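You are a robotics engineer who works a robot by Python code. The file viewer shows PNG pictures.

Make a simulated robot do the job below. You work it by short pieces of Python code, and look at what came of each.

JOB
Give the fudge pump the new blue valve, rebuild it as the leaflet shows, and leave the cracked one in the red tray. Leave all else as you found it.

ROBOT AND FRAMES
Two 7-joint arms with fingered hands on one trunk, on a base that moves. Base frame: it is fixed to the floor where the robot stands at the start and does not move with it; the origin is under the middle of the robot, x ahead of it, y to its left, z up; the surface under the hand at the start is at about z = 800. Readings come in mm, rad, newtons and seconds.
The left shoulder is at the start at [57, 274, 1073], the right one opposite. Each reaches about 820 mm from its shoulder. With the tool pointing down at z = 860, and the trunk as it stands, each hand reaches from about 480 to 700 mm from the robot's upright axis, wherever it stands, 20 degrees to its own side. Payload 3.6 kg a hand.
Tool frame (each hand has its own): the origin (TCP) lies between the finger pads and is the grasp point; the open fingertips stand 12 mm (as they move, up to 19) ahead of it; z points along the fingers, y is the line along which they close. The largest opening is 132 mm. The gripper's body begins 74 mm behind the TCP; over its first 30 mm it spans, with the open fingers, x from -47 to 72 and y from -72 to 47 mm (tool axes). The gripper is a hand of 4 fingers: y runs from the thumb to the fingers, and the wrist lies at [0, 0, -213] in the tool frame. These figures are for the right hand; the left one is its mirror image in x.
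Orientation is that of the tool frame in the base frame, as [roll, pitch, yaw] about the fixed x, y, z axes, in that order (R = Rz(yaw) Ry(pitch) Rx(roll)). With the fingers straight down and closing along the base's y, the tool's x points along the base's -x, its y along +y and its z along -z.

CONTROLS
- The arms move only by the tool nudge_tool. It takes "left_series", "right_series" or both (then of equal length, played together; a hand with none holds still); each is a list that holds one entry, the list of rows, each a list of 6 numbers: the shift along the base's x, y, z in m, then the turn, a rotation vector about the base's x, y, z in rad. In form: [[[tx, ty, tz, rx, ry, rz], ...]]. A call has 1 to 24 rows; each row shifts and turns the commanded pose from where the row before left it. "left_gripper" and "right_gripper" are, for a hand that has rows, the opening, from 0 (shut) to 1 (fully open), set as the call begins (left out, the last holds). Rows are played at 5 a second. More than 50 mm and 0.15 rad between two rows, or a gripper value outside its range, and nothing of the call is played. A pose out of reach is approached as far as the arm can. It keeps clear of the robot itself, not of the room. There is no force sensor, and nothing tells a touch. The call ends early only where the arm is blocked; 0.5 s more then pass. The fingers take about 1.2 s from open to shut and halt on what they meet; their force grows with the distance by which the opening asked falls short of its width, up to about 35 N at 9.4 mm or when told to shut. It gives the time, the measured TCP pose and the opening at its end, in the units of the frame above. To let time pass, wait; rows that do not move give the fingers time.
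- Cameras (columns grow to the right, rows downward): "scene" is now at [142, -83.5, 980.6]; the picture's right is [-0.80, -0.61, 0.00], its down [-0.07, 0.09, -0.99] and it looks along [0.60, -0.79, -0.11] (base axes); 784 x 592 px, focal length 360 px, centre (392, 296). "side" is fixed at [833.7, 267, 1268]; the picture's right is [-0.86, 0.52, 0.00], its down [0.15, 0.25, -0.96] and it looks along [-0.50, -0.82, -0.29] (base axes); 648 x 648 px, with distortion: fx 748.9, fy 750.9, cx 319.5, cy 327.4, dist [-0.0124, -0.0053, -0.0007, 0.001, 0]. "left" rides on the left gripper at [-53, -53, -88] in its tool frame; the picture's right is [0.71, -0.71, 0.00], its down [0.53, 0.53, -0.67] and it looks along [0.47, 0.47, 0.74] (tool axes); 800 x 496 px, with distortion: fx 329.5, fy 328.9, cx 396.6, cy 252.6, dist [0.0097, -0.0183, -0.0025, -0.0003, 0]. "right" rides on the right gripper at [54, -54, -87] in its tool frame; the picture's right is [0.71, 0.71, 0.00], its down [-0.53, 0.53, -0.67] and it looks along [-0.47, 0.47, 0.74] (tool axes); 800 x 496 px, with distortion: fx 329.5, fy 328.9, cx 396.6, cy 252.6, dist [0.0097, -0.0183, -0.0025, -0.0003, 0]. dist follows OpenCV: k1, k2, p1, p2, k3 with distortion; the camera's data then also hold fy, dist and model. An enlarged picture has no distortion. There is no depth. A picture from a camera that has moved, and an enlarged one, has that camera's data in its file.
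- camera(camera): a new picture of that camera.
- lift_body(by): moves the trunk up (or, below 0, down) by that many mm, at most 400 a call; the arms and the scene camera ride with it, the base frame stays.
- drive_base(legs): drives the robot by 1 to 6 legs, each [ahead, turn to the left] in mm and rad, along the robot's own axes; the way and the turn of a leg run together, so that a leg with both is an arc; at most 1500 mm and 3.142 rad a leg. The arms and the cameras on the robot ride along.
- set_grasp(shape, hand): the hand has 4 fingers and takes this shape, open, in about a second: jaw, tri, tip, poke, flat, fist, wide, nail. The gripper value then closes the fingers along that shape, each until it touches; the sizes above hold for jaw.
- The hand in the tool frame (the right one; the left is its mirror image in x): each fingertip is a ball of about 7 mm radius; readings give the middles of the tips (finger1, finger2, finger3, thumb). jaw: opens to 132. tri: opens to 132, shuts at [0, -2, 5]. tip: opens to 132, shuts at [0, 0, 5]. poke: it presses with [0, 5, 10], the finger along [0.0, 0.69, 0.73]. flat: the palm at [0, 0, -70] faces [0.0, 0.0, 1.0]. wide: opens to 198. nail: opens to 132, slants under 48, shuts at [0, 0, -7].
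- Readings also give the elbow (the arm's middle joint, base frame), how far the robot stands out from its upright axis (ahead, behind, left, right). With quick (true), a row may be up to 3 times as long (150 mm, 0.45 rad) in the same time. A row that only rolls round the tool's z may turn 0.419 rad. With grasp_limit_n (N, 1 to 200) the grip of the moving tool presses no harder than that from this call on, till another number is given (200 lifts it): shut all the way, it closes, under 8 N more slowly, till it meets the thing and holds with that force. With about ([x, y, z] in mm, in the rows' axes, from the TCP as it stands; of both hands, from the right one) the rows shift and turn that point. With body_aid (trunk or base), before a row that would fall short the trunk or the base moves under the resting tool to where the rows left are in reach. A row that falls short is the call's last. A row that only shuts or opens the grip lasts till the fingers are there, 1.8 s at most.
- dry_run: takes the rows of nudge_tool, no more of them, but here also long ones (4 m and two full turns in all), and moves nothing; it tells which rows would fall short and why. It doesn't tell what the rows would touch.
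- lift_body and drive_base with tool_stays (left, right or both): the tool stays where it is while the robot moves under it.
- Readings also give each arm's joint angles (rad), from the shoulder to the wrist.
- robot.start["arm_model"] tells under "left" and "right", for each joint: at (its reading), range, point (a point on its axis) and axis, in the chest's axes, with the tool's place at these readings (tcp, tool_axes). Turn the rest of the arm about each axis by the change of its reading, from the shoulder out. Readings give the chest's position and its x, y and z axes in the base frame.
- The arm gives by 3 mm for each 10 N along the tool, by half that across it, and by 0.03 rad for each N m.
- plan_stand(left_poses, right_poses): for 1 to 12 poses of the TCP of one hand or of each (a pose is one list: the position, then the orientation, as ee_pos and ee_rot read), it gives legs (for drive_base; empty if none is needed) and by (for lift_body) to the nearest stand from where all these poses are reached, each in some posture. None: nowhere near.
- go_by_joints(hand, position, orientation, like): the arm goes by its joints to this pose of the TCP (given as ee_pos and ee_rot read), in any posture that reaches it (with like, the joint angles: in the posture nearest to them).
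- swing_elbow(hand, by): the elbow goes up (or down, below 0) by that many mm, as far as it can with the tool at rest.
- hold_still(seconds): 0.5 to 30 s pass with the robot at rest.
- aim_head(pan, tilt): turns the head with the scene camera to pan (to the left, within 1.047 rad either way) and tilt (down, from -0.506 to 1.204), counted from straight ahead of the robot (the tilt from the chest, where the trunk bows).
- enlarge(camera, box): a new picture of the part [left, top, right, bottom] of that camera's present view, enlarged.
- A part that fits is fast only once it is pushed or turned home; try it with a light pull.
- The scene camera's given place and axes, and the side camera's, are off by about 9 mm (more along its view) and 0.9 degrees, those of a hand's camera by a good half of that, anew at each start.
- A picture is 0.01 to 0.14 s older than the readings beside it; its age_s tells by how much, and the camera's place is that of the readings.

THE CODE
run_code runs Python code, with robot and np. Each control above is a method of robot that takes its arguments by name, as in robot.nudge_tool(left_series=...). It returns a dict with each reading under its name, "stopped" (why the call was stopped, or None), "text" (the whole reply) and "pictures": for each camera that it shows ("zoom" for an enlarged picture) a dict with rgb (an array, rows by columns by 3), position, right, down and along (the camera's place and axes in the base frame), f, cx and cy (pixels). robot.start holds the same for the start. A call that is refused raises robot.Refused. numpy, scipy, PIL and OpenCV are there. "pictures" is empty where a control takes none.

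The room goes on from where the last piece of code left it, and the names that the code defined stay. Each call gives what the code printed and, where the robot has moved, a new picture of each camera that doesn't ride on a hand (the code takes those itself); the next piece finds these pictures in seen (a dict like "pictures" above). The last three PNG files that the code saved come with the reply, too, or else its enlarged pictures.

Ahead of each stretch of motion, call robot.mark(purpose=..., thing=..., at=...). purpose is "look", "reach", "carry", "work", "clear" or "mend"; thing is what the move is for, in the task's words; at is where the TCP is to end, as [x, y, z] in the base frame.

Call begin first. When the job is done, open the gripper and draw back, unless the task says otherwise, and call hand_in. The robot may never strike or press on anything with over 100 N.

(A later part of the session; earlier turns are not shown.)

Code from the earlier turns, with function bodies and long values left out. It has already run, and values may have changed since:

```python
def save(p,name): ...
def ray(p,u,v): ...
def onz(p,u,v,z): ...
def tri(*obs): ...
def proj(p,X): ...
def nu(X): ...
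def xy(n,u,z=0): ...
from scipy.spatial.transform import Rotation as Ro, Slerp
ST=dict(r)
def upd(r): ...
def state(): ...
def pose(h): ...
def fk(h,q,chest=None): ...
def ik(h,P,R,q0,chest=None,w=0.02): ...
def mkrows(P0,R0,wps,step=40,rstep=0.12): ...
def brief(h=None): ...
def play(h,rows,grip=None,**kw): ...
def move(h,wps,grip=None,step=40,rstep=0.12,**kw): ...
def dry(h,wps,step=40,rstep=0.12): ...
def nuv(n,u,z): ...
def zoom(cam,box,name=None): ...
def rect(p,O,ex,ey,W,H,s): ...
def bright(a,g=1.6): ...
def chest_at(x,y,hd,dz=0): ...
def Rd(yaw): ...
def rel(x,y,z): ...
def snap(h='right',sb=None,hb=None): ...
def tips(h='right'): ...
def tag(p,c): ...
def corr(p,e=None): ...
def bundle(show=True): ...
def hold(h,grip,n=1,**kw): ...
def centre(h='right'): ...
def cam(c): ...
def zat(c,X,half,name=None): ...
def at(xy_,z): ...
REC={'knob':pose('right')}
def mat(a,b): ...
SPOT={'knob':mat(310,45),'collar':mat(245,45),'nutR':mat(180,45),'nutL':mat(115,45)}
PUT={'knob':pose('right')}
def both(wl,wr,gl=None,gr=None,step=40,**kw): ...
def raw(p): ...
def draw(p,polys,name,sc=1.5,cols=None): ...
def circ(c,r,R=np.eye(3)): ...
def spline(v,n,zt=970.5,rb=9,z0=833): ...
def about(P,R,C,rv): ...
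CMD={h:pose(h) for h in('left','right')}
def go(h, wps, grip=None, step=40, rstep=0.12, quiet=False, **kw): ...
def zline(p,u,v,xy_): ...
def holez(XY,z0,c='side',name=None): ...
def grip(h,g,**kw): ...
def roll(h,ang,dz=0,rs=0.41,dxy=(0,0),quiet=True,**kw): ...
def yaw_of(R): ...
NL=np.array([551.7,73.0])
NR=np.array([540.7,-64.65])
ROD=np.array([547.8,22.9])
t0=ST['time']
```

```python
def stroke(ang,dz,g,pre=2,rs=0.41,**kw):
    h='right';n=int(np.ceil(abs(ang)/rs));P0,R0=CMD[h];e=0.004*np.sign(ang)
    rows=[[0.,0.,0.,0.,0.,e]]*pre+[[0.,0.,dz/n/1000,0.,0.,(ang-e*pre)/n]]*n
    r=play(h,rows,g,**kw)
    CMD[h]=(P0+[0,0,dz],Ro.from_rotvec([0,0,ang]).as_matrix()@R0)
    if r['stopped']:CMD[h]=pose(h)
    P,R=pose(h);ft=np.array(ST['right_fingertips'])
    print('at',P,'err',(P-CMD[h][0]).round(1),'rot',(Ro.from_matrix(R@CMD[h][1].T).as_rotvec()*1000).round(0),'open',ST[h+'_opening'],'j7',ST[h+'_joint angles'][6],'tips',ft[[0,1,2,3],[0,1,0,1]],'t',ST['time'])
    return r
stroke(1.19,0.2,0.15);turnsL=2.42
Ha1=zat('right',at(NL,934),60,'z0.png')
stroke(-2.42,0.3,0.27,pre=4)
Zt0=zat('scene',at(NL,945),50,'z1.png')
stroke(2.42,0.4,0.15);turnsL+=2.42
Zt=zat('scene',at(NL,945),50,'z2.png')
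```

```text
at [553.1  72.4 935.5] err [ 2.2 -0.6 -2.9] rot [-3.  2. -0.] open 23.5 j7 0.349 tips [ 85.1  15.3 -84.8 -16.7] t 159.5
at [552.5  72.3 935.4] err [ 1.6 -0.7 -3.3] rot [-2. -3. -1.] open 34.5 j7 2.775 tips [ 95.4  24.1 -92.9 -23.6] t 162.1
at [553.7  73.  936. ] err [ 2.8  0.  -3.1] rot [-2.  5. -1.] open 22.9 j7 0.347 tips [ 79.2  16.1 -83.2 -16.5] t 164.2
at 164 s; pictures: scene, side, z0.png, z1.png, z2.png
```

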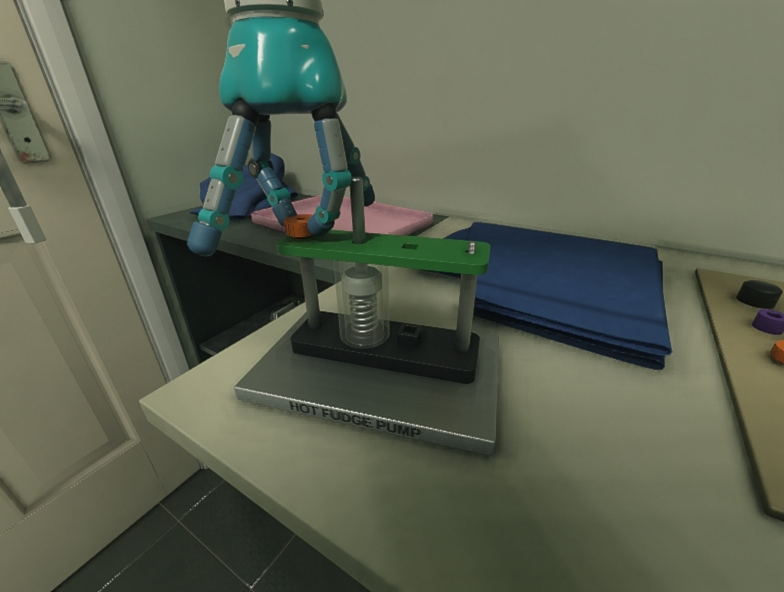

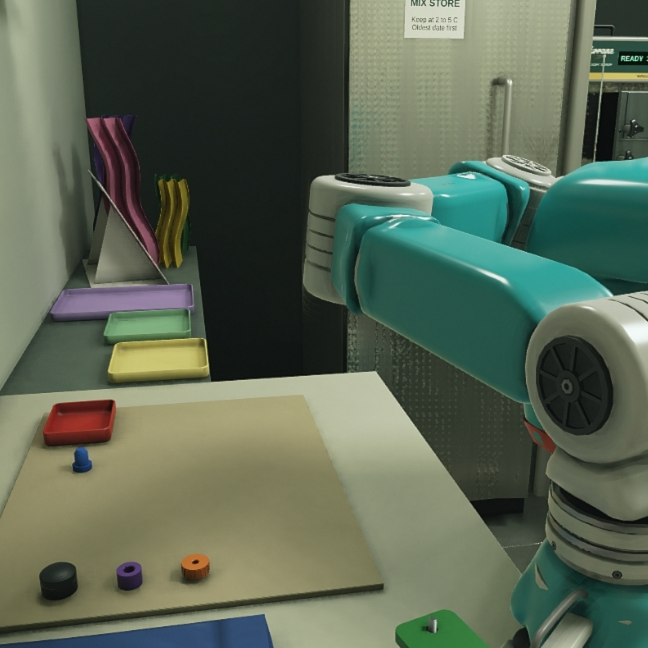

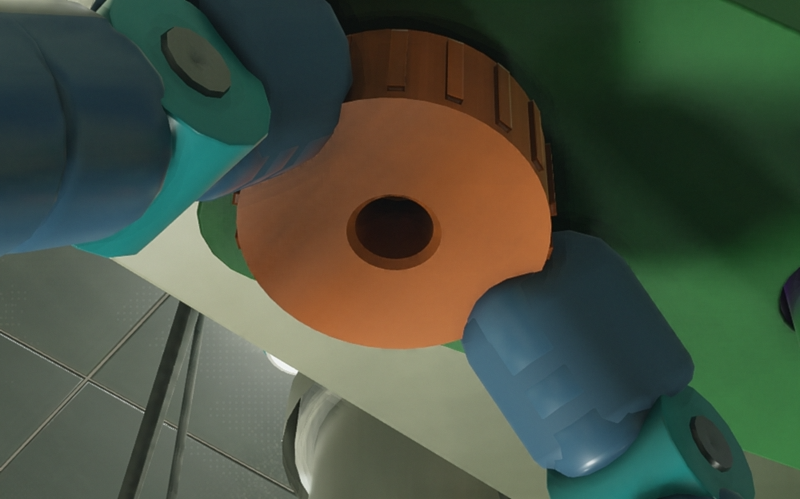

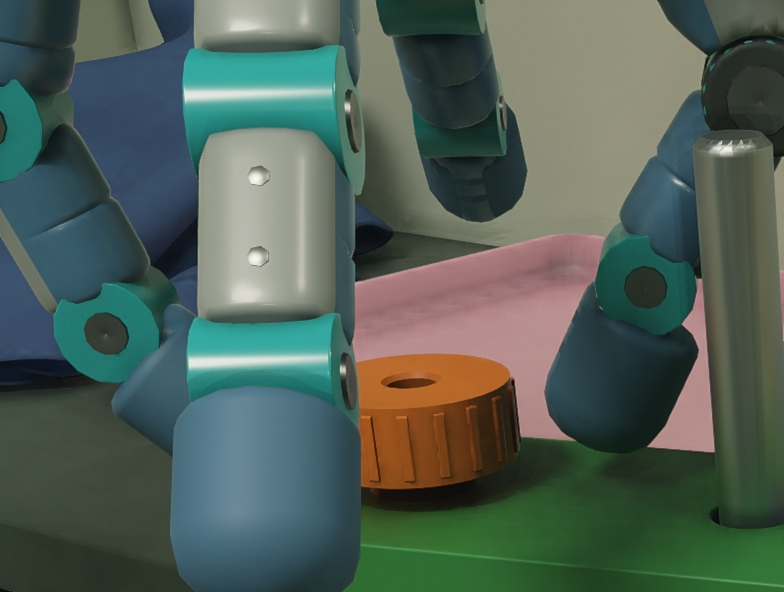

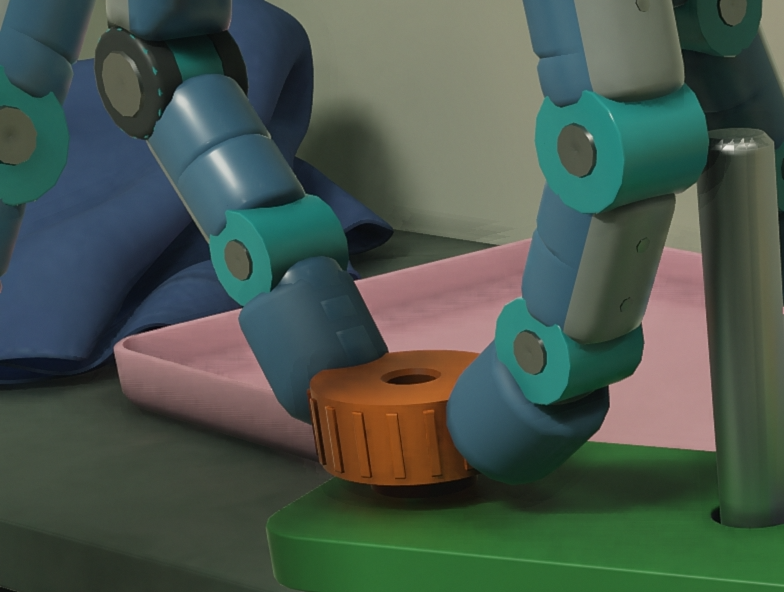

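```python
first=True
for k in range(7):
    if first:
        CMD['right']=(CMD['right'][0]+[2.0,-0.3,-2.8],CMD['right'][1]);first=False
        n=6;P0,R0=CMD['right']
        rows=[[0,0,0,0,0,-0.004]]*4+[[-0.0010/n,0.0002/n,0.0008/n,0,0,(-2.42+0.016)/n]]*n
        play('right',rows,0.27);CMD['right']=(P0+[-1.0,0.2,0.8],Ro.from_rotvec([0,0,-2.42]).as_matrix()@R0)
    else: stroke(-2.42,0.0,0.27,pre=4)
    r=stroke(2.42,0.385,0.15);turnsL+=2.42
    if r['stopped']:break
print(turnsL/6.283)
Zt=zat('scene',at(NL,945),50,'z2.png')
```

```text
at [556.2  70.  937.1] err [ 4.3 -2.9 -0.4] rot [-1. -4. -2.] open 25.0 j7 0.351 tips [ 74.7  15.5 -74.7 -16. ] t 168.9
at [549.3  71.8 938. ] err [-2.6 -1.1  0.5] rot [ 2. -2. -9.] open 36.5 j7 2.786 tips [ 95.9  23.9 -96.4 -24.2] t 171.4
at [556.1  71.  938.7] err [ 4.2 -1.9  0.8] rot [-1.  2. -0.] open 25.2 j7 0.344 tips [ 77.7  15.  -77.9 -17.6] t 173.5
at [551.1  72.2 938.8] err [-0.8 -0.7  0.9] rot [  2.  -1. -10.] open 36.8 j7 2.784 tips [ 95.6  24.3 -95.9 -24.2] t 176.0
at [554.9  72.  937.6] err [ 3.  -0.9 -0.7] rot [ 0.  2. -3.] open 25.3 j7 0.354 tips [ 78.4  15.  -77.5 -17.4] t 178.2
at [549.5  70.9 938.4] err [-2.4 -2.   0.1] rot [ 6. -3. -3.] open 36.6 j7 2.784 tips [ 95.6  24.9 -96.1 -23.6] t 180.7
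at [553.6  72.  939.4] err [ 1.7 -0.9  0.8] rot [-2. -1. -9.] open 23.8 j7 0.36 tips [ 76.6  16.1 -78.4 -17. ] t 182.8
at [551.   72.4 939.9] err [-0.9 -0.5  1.3] rot [ 2. -1. -8.] open 35.2 j7 2.786 tips [ 94.4  23.8 -95.1 -25.9] t 185.3
at [552.1  70.1 944.5] err [ 0.2 -2.8  5.5] rot [ 3. -4. -3.] open 23.5 j7 0.358 tips [ 78.9  13.  -80.7 -12.9] t 187.4
at [551.5  72.  942.2] err [-0.4 -0.9  3.2] rot [ 2. -1. -8.] open 34.7 j7 2.782 tips [ 96.9  25.3 -93.5 -25.1] t 190.1
at [553.4  72.8 942. ] err [ 1.5 -0.1  2.6] rot [-4. -0. -7.] open 21.6 j7 0.354 tips [ 79.   16.1 -84.5 -17.3] t 192.2
at [549.7  72.  940.2] err [-2.2 -0.9  0.8] rot [  2.  -1. -10.] open 37.4 j7 2.789 tips [ 96.1  23.4 -94.5 -24.7] t 194.7
at [552.7  71.1 943.3] err [ 0.8 -1.8  3.5] rot [  0.  -1. -10.] open 25.7 j7 0.361 tips [ 78.1  13.2 -82.2 -13.1] t 196.7
3.4664968963870764
at 197 s; pictures: scene, side, z2.png
```

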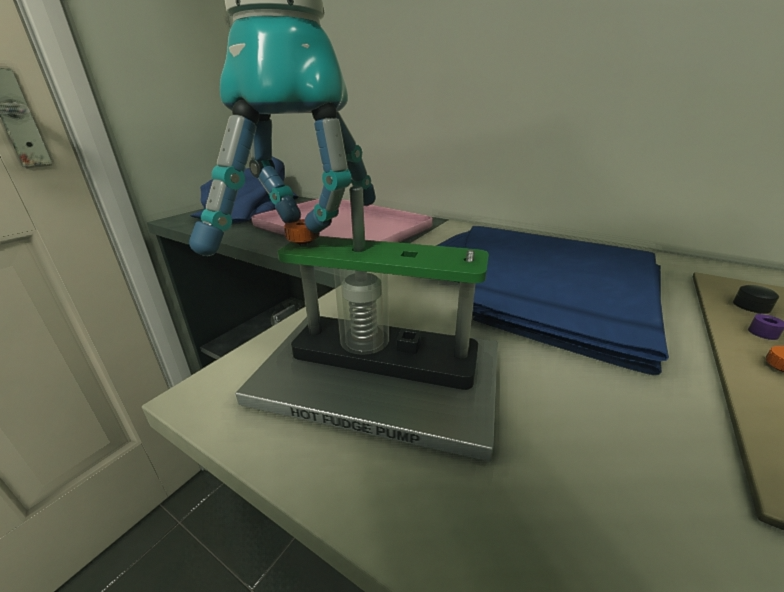

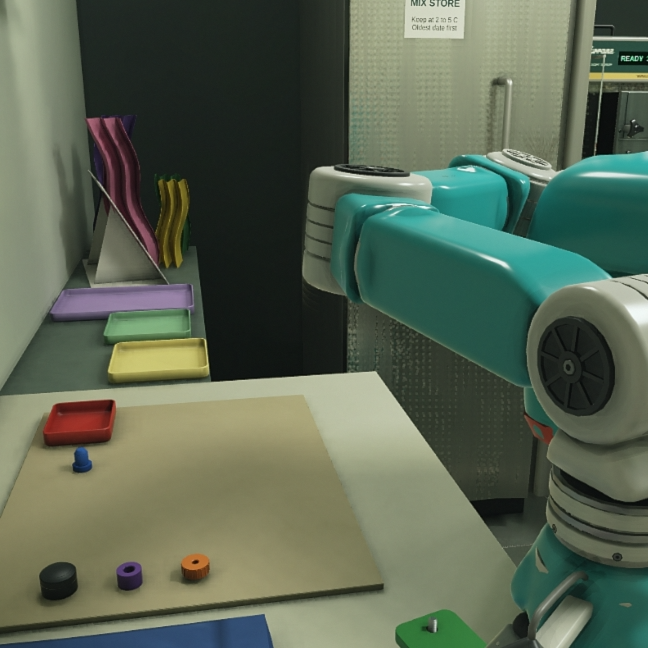

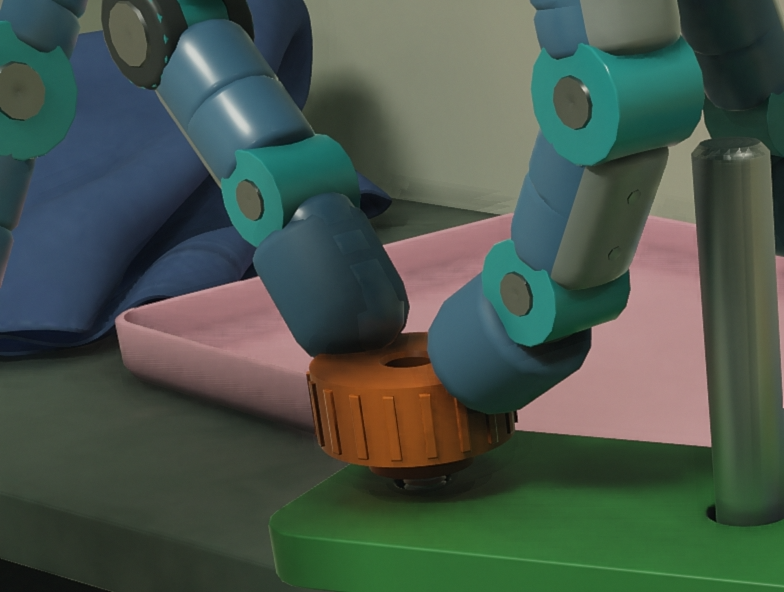

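```python
print(zline(Zt,409,362,NL),zline(Zt0,410,381,NL),ST['chest position'],CMD['right'][0])
print(zline(Zt,731,147,ROD),zline(Zt0,733,139,ROD))
r=stroke(-2.42,-3.0,0.28,pre=4)
Zt=zat('scene',at(NL,945),50,'z1.png')
```

```text
(936.41, array([ 0.38, -0.8 ])) (934.03, array([ 0.32, -0.67])) [120.8, -82.6, 1129.1] [551.9   72.9  939.79]
(967.91, array([ 0.02, -0.05])) (968.16, array([-0.07,  0.25]))
at [551.3  73.5 939.4] err [-0.6  0.6  2.6] rot [  1.  -3. -14.] open 35.7 j7 2.793 tips [ 96.   26.1 -95.1 -25.3] t 199.1
at 199 s; pictures: scene, side, z1.png
```

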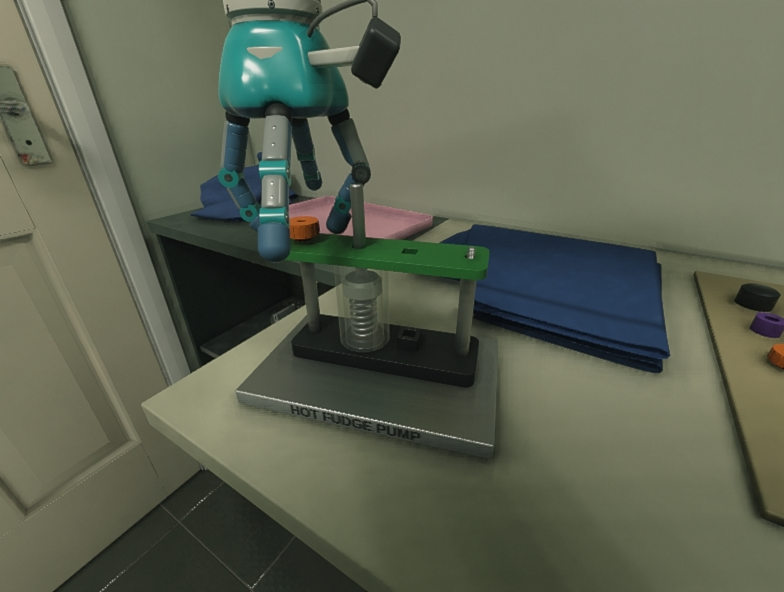

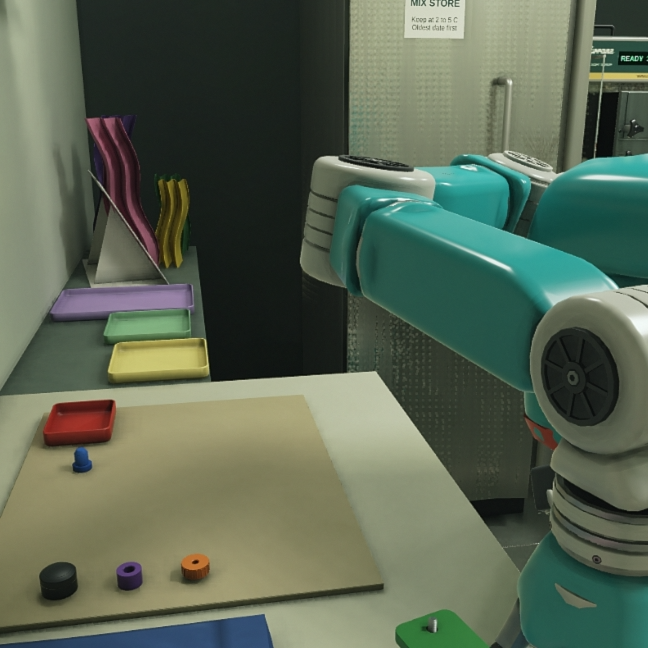

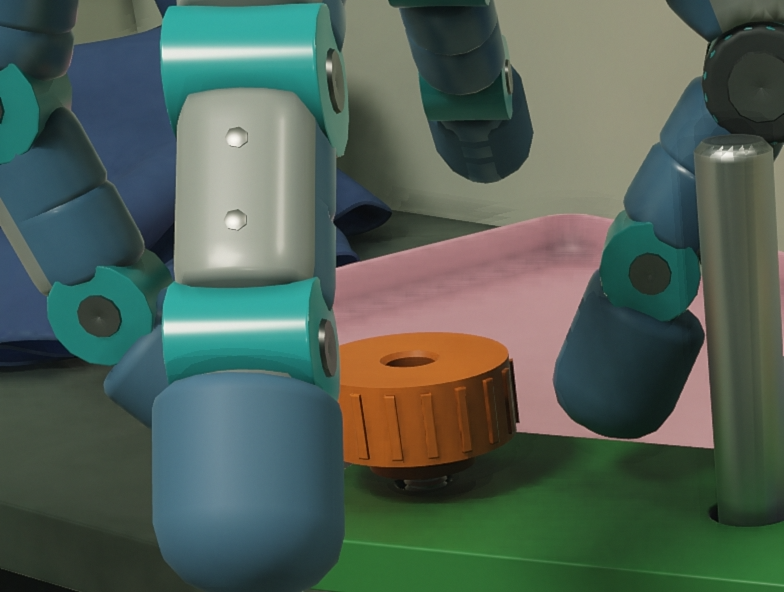

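```python
def stroke(ang,dz,g,pre=2,rs=0.41,d0=(0,0,0),**kw):
    h='right';n=int(np.ceil(abs(ang)/rs));P0,R0=CMD[h];e=0.004*np.sign(ang)
    rows=[[d0[0]/1000,d0[1]/1000,d0[2]/1000,0.,0.,e]]+[[0.,0.,0.,0.,0.,e]]*(pre-1)+[[0.,0.,dz/n/1000,0.,0.,(ang-e*pre)/n]]*n
    r=play(h,[[float(x) for x in w] for w in rows],g,**kw)
    CMD[h]=(P0+[0,0,dz]+np.array(d0),Ro.from_rotvec([0,0,ang]).as_matrix()@R0)
    if r['stopped']:CMD[h]=pose(h)
    P,R=pose(h);ft=np.array(ST['right_fingertips'])
    print('at',P,'err',(P-CMD[h][0]).round(1),'rot',(Ro.from_matrix(R@CMD[h][1].T).as_rotvec()*1000).round(0),'open',ST[h+'_opening'],'j7',ST[h+'_joint angles'][6],'tips',ft[[0,1,2,3],[0,1,0,1]],'t',ST['time'],'chest',ST['chest position'][2])
    return r
top=936.4
for k in range(4):
    zc=pose('right')[0][2];d=float(np.clip(0.8*(top+0.5-zc),-2.5,1.5))
    stroke(2.42,0.385,0.15,d0=(0,0,d));top+=0.385
    ft=np.array(ST['right_fingertips'])
    if ft[1,1]-ft[3,1]<29.5:print('rode up');break
    if k<3:stroke(-2.42,0.0,0.28,pre=4)
Zt=zat('scene',at(NL,945),50,'z2.png')
```

```text
at [553.9  72.  937. ] err [ 2.  -0.9  1.8] rot [ -5.   2. -10.] open 21.7 j7 0.358 tips [ 77.4  15.7 -85.4 -17.9] t 201.2 chest 1125.7
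at [550.5  71.9 937.6] err [-1.4 -1.   2.4] rot [  5.  -2. -10.] open 37.2 j7 2.786 tips [ 96.7  24.5 -92.1 -24.4] t 203.7 chest 1127.3
at [554.5  72.3 936.4] err [ 2.6 -0.6  1.1] rot [ 0.  2. -9.] open 22.9 j7 0.356 tips [ 76.6  17.1 -77.7 -17.7] t 205.9 chest 1126.9
at [550.   72.4 936.5] err [-1.9 -0.5  1.2] rot [  4.  -2. -14.] open 37.3 j7 2.793 tips [ 92.4  24.8 -90.6 -24.8] t 208.4 chest 1126.9
at [552.5  70.9 939. ] err [ 0.6 -2.   2.4] rot [-4. -4. -8.] open 24.8 j7 0.36 tips [ 81.9  14.3 -81.9 -17.4] t 210.4 chest 1126.9
at [550.9  73.  938.1] err [-1.   0.1  1.5] rot [  6.  -0. -13.] open 37.2 j7 2.789 tips [ 94.1  24.8 -92.7 -26.4] t 212.9 chest 1128.7
at [552.   72.3 940.9] err [ 0.1 -0.6  3.9] rot [ -1.   1. -10.] open 21.8 j7 0.361 tips [ 80.6  16.6 -83.2 -17.1] t 214.9 chest 1128.3
at 215 s; pictures: scene, side, z2.png
```

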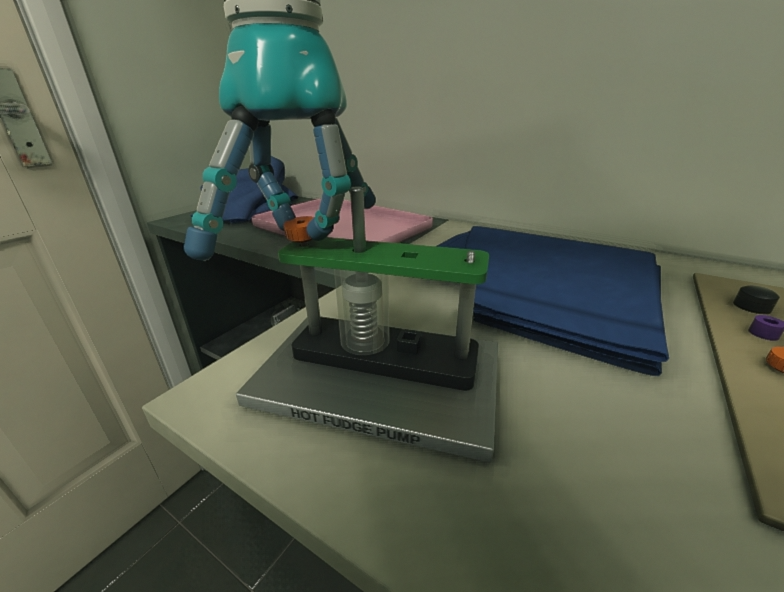

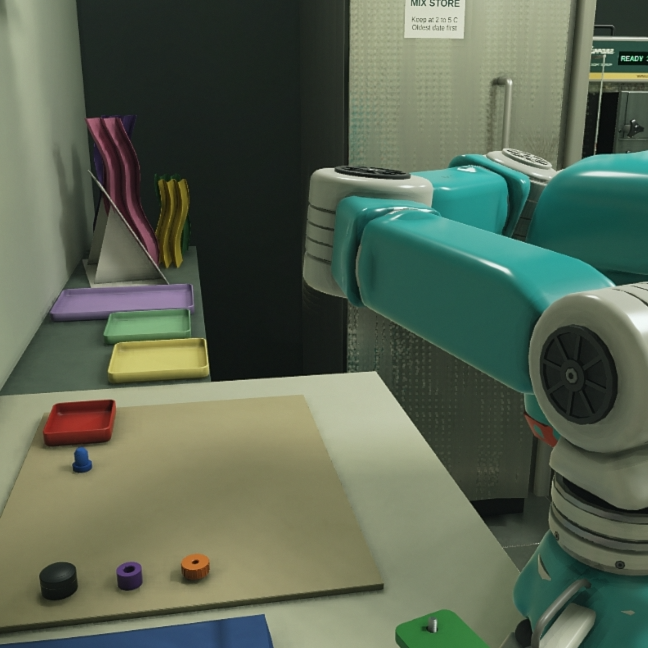

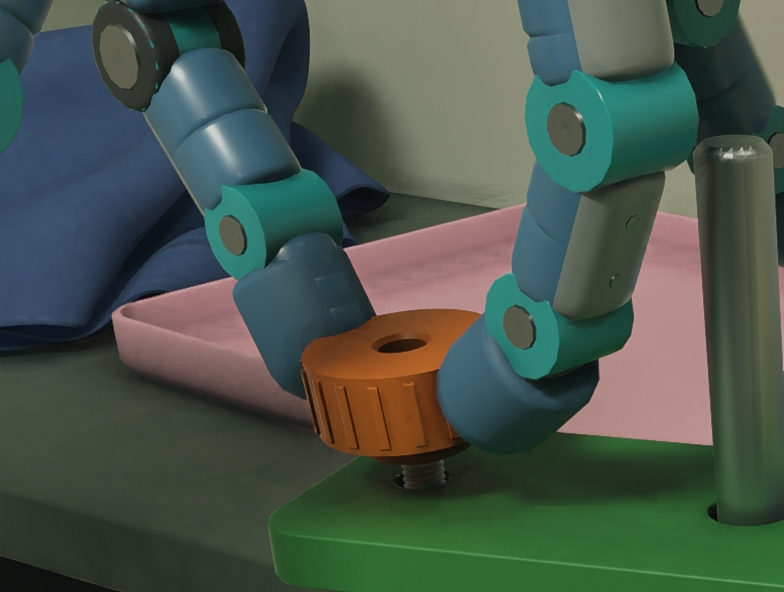

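```python
SPOT['nutL']=np.array([590.,-476.]);K=SPOT['nutL']
CMD['right']=(CMD['right'][0]+[0.3,-0.7,2.0],Ro.from_rotvec([0.001,0,-0.01]).as_matrix()@CMD['right'][1])
PS=yaw_of(CMD['right'][1])%(2*np.pi);print(PS)
robot.mark(purpose="carry",thing="left nut",at=list(at(K,823)))
P0=CMD['right'][0]
go('right',[(P0+[0,0,12],None,6),(P0+[0,0,62],None,25),([560,-130,995],Rd(PS-0.4)),(at(K+[-5,50],890),Rd(1.7)),(at(K,845),Rd(1.7),28),(at(K,826),Rd(1.7),10)],rstep=0.14)
print(ST['right_fingertips'])
Sk=zat('side',at(K,820),40,'z0.png');Zs=zat('scene',at(NL,925),35,'z1.png')
```

```text
2.6899998044000624
right at [ 588.8 -475.1  826.4] err [-1.2  0.9  0.4] roterr(mrad) [ 4.  7. -3.] open 22.6 j7 0.55 t 219.9
[[82.5, 0.1, 1.2], [-0.2, 16.9, 4.2], [-74.9, -0.1, 3.7], [0.2, -16.9, 5.4]]
at 220 s; pictures: scene, side, z0.png, z1.png
```

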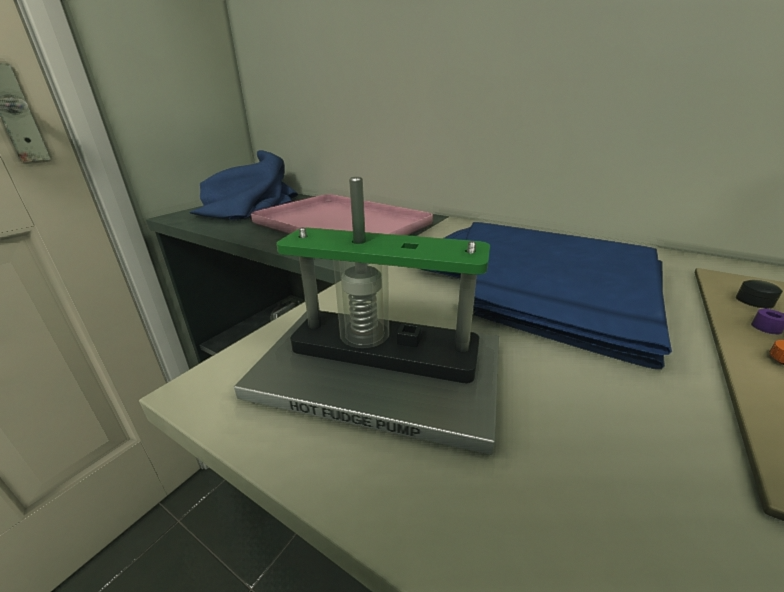

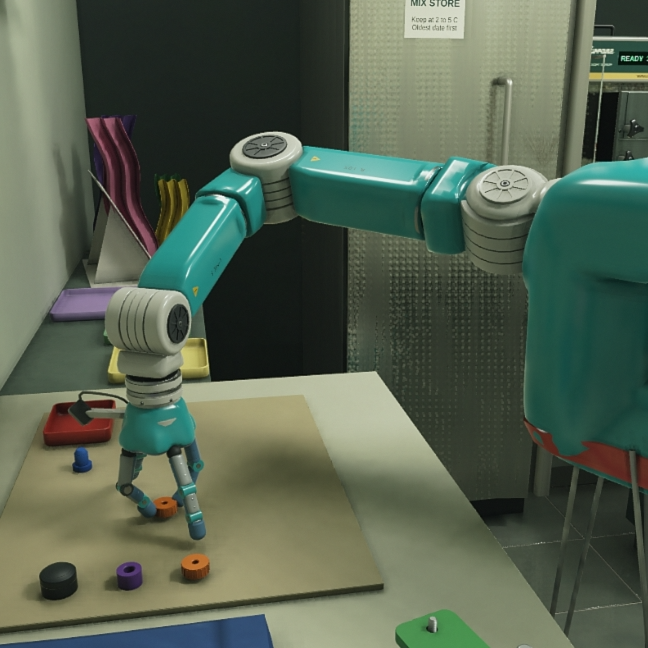

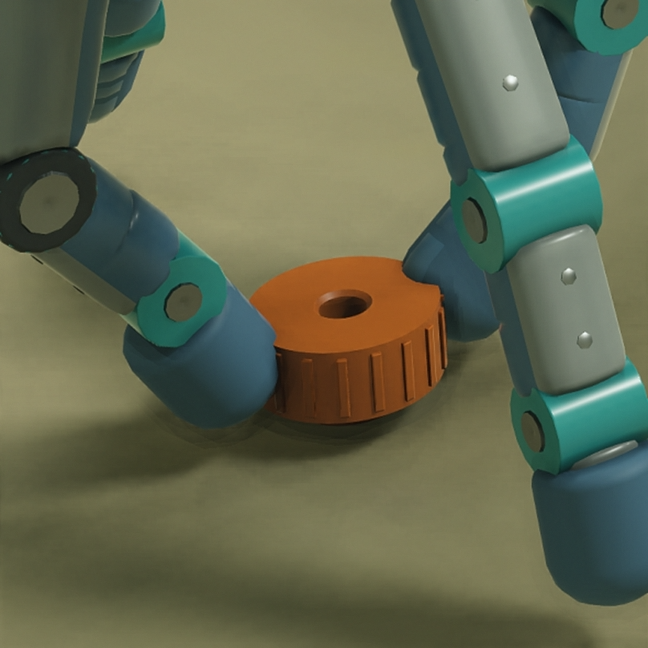

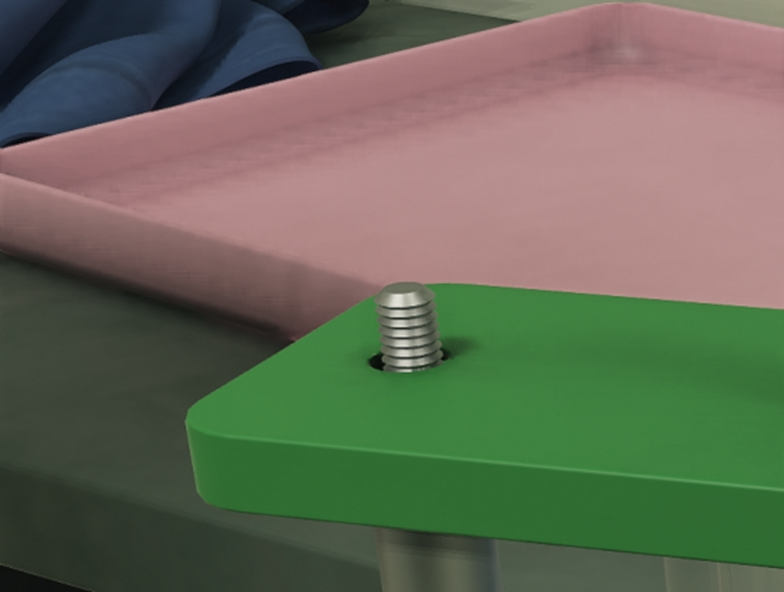

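```python
print(zline(Zs,404,287,NL))
go('right',[(at(K,823),None,3)])
robot.mark(purpose="clear",thing="left nut",at=list(at(K,850)))
grip('right',0.29);PUT['nutL']=pose('right')
AX=(NL-NR)/np.linalg.norm(NL-NR);PYAW=np.arctan2(AX[1],AX[0])-np.pi/2;print(PYAW)
BG=NR+44*AX;PSB=PYAW+np.pi/4
robot.mark(purpose="reach",thing="green bridge",at=list(at(BG,919.5)))
go('right',[(at(K,850),None,20),([570,-300,950],Rd(1.1))],rstep=0.14)
upd(robot.set_grasp(shape='jaw',hand='right'))
go('right',[([550,-110,1000],Rd(PSB)),(at(BG,990),Rd(PSB),30),(at(BG,960),Rd(PSB),20)],grip=0.55,rstep=0.14)
NX=np.array([AX[1],-AX[0]])
def rectp(c,hl,hw,z,ax=None):
    ax=AX if ax is None else ax;nx=np.array([ax[1],-ax[0]])
    return [at(c+a*hl*ax+b*hw*nx,z) for a,b in[(1,1),(1,-1),(-1,-1),(-1,1),(1,1)]]
Hb=zat('right',at(BG,919),200);draw(Hb,[rectp((NL+NR)/2,82,17,918.7),circ(at(NR,926.4),2),circ(at(NL,926.4),2)],'z1.png',1.3)
Sk=zat('side',at((K+SPOT['nutR'])/2,820),60,'z0.png');Sk0=Sk
```

```text
(926.45, array([ 0.4 , -0.85]))
right at [ 589.  -476.   823.3] err [-1.   0.   0.3] roterr(mrad) [ 4.  7. -3.] open 22.6 j7 0.55 t 220.3
-0.0797433618764618
right at [ 566.4 -301.9  951.1] err [-3.6 -1.9  1.1] roterr(mrad) [ 5.  1. -3.] open 39.8 j7 1.679 t 224.1
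right at [542.1 -19.9 959.8] err [-2.1  0.9 -0.2] roterr(mrad) [5. 1. 1.] open 71.6 j7 2.466 t 227.4
at 227 s; pictures: scene, side, z1.png, z0.png
```

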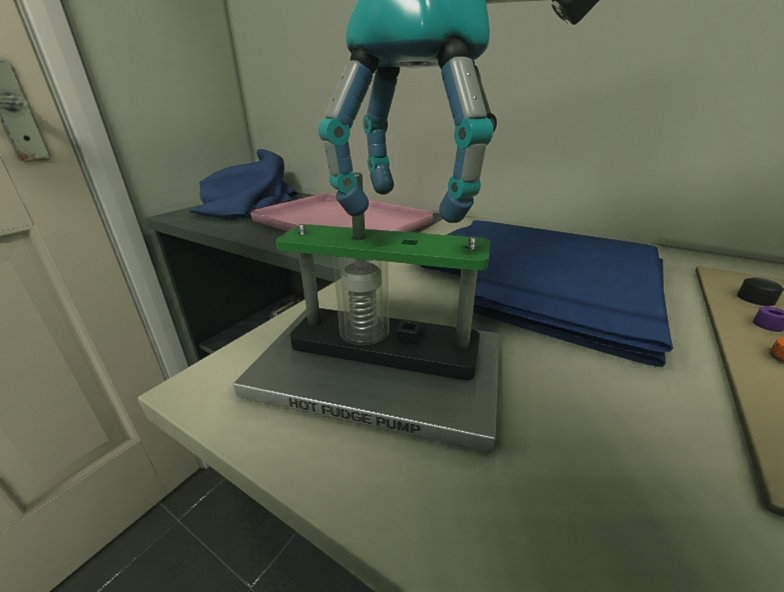

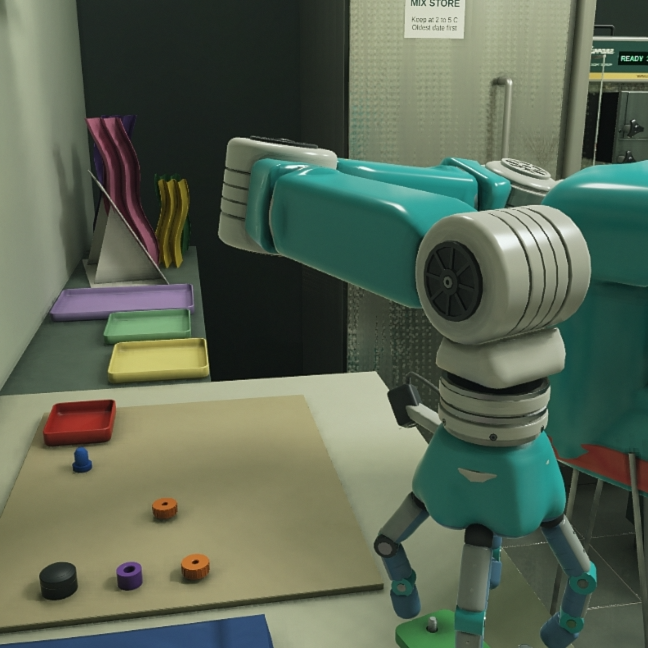

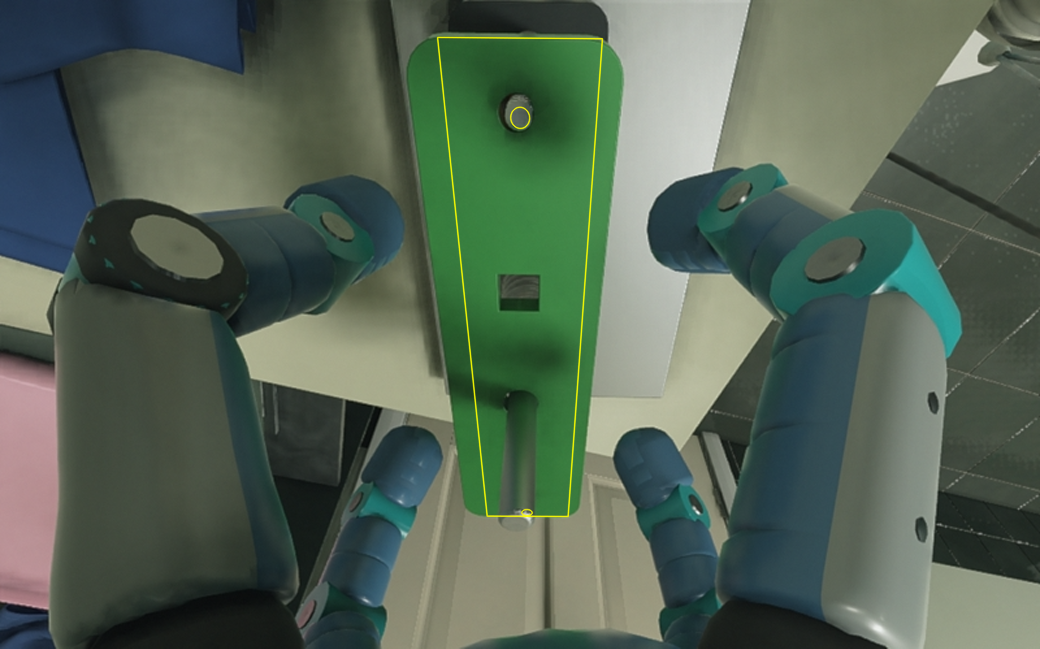

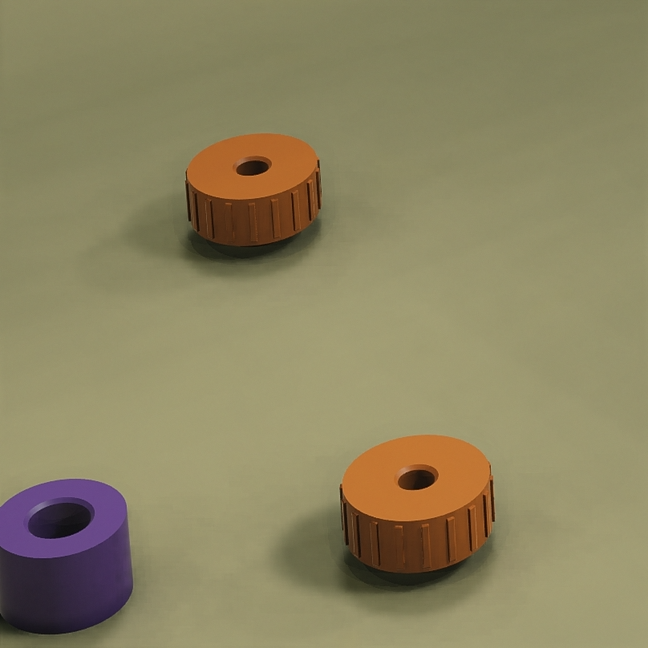

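```python
def recal(h,dp,dr=(0,0,0)): CMD[h]=(CMD[h][0]+np.array(dp,float),Ro.from_rotvec(np.array(dr)/1000).as_matrix()@CMD[h][1])
recal('right',[-1.7,0.2,0.2],[4,2,-1])
print('nuts',onz(Sk0,252.5,166,821.8),onz(Sk0,417.5,477,821.8))
NL=np.array([551.9,72.6]);AX=(NL-NR)/np.linalg.norm(NL-NR);PYAW=np.arctan2(AX[1],AX[0])-np.pi/2;PSB=PYAW+np.pi/4
BG=NR+58*AX+[0.6,0.4]
robot.mark(purpose="reach",thing="green bridge",at=list(at(BG,919.3)))
go('right',[(at(BG,945),Rd(PSB),8),(at(BG,919.3),Rd(PSB),10)],grip=0.67)
hold('right',0,grasp_limit_n=15)
Zt=zat('scene',at(BG,925),90,'z0.png');Hb0=zat('right',at(BG,919),240,'z1.png')
```

```text
nuts [ 587.56 -475.91  821.8 ] [ 600.03 -353.85  821.8 ]
right at [546.1  -7.1 919.6] err [ 0.1 -0.7  0.3] roterr(mrad) [-4.  2.  1.] open 86.9 j7 2.457 t 229.0
right pos [546.3, -7.4, 919.7] rot [-3.14, -0.004, -2.437] open 66.9 q [1.648, 0.454, -1.384, 1.531, -1.487, 1.471, 2.457]
 tips [[42.0, 0.6, 5.0], [-0.2, 40.7, 4.8], [-40.4, 0.6, 5.4], [0.0, -39.1, 5.3]] centre [545.2  -7.3 919.7]
at 230 s; pictures: scene, side, z0.png, z1.png
```

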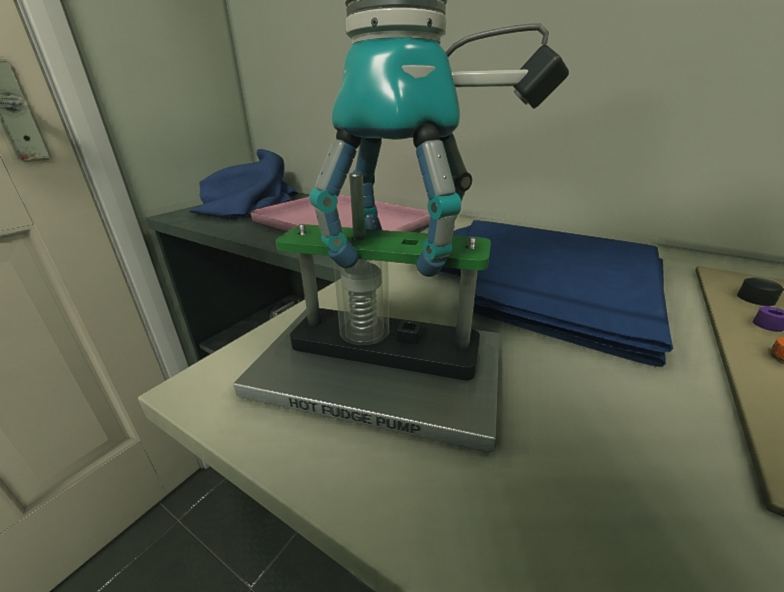

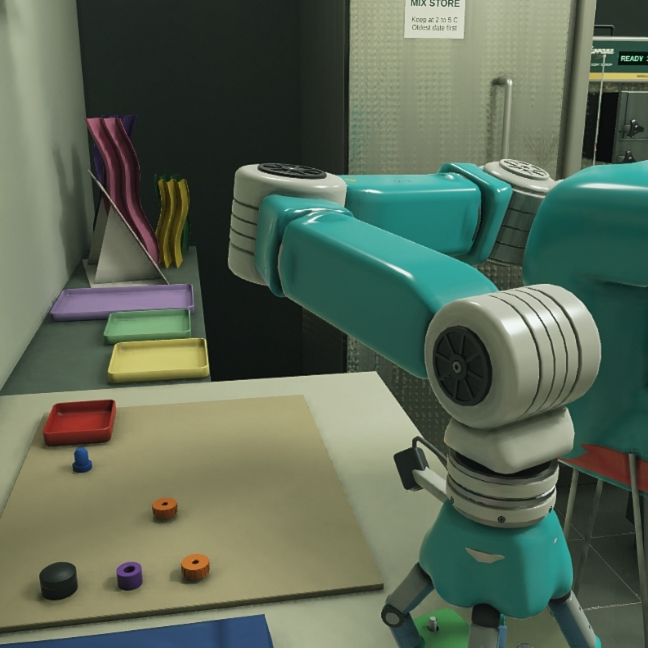

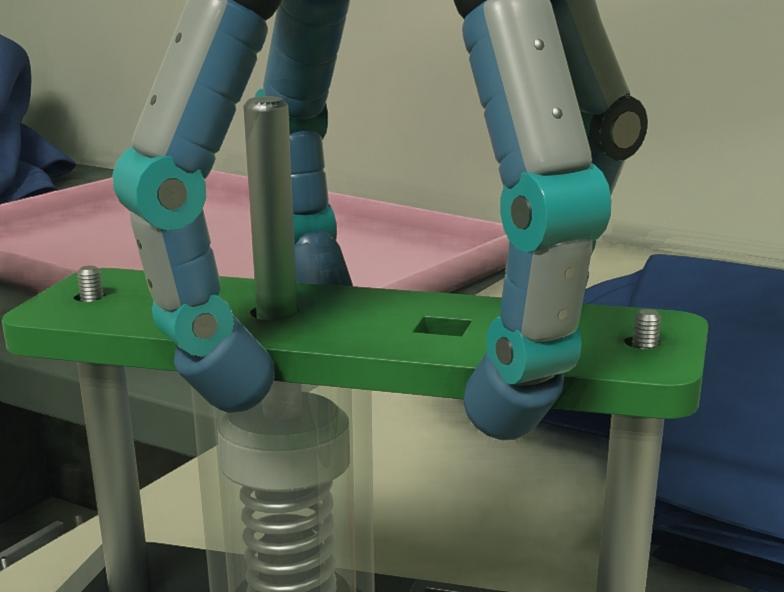

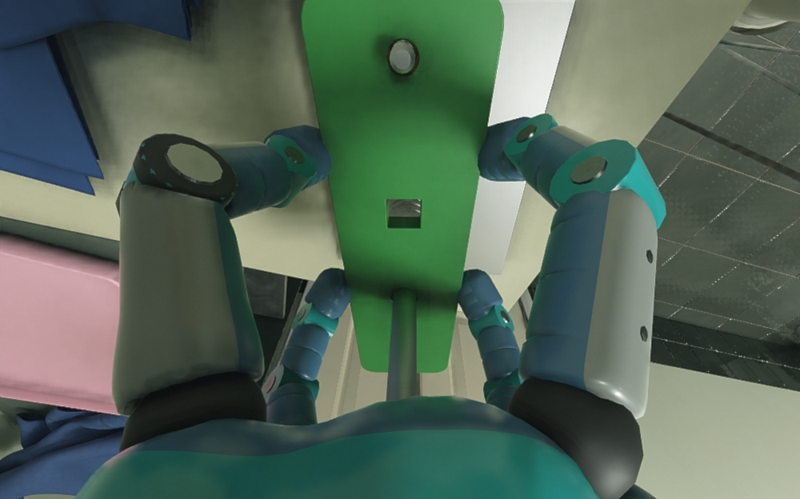

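```python
REC['bridge']=(CMD['right'][0].copy(),CMD['right'][1].copy())
robot.mark(purpose="carry",thing="green bridge",at=[594,-418,831])
P0=CMD['right'][0].copy()
go('right',[(P0+[0,0,20],None,5),(P0+[0,0,74],None,11)])
print(ST['right_fingertips'])
Zt=zat('scene',at(ROD,920),140,'z0.png');Hb1=zat('right',at(BG,993),240,'z1.png')
```

```text
right at [545.9  -7.4 994.9] err [-0.1 -1.   1.6] roterr(mrad) [-4.  2.  1.] open 65.3 j7 2.438 t 232.7
[[40.0, -0.2, 5.3], [-0.4, 38.6, 5.0], [-38.3, -0.3, 5.3], [0.0, -39.1, 5.3]]
at 233 s; pictures: scene, side, z0.png, z1.png
```

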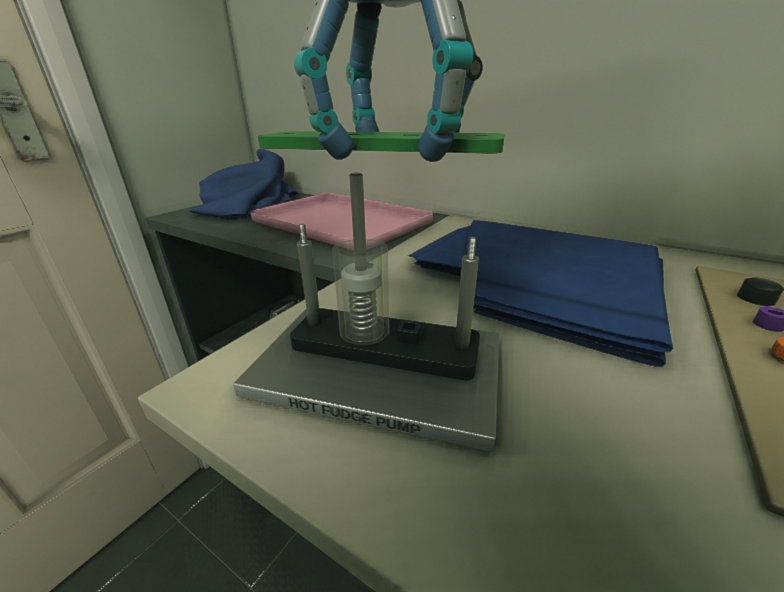

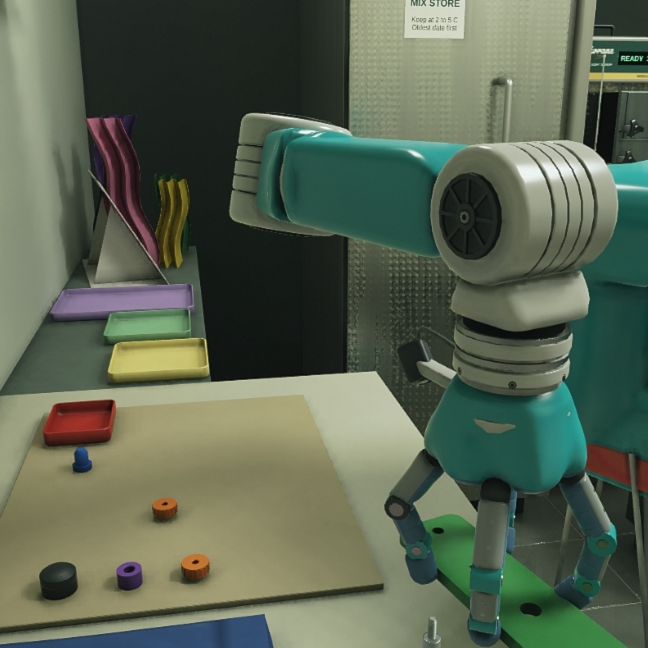

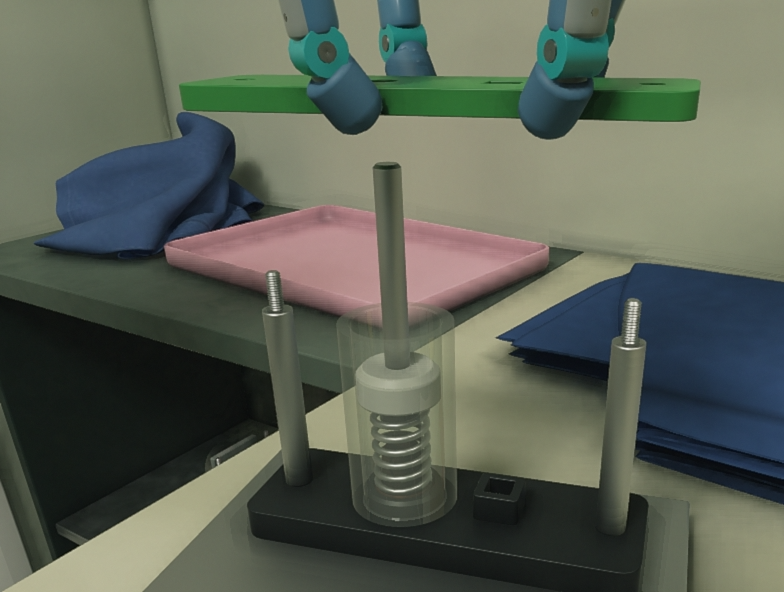

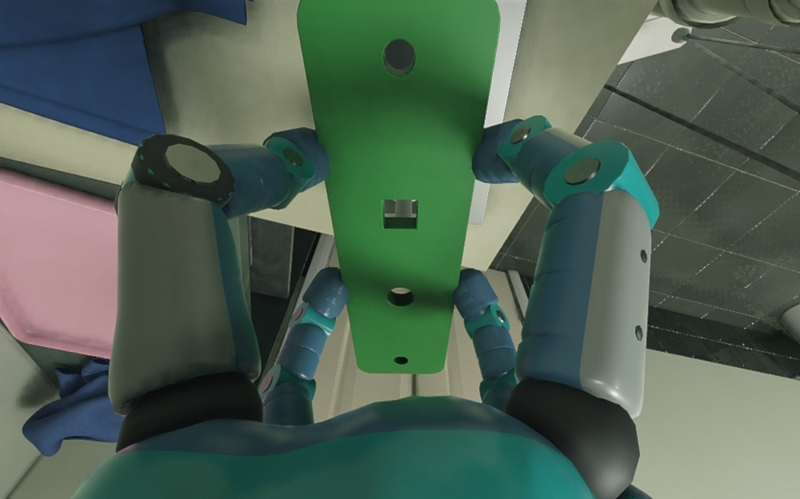

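```python
BM=np.array([593.3,-422.3]);Rb=Rd(PSB-0.015)
go('right',[([558,-120,993],Rb),([588,-370,895],Rb),(at(BM,850),Rb,25),(at(BM,833),Rb,9)])
Sk=zat('side',at(BM,825),70,'z0.png');print(ST['right_fingertips'])
```

```text
right at [ 594.6 -422.4  832.2] err [ 1.3 -0.1 -0.8] roterr(mrad) [ 0. -1. -1.] open 64.9 j7 1.724 t 236.2
[[40.0, -0.2, 5.3], [-0.4, 38.6, 5.0], [-38.3, -0.3, 5.3], [0.0, -39.1, 5.3]]
at 236 s; pictures: scene, side, z0.png
```

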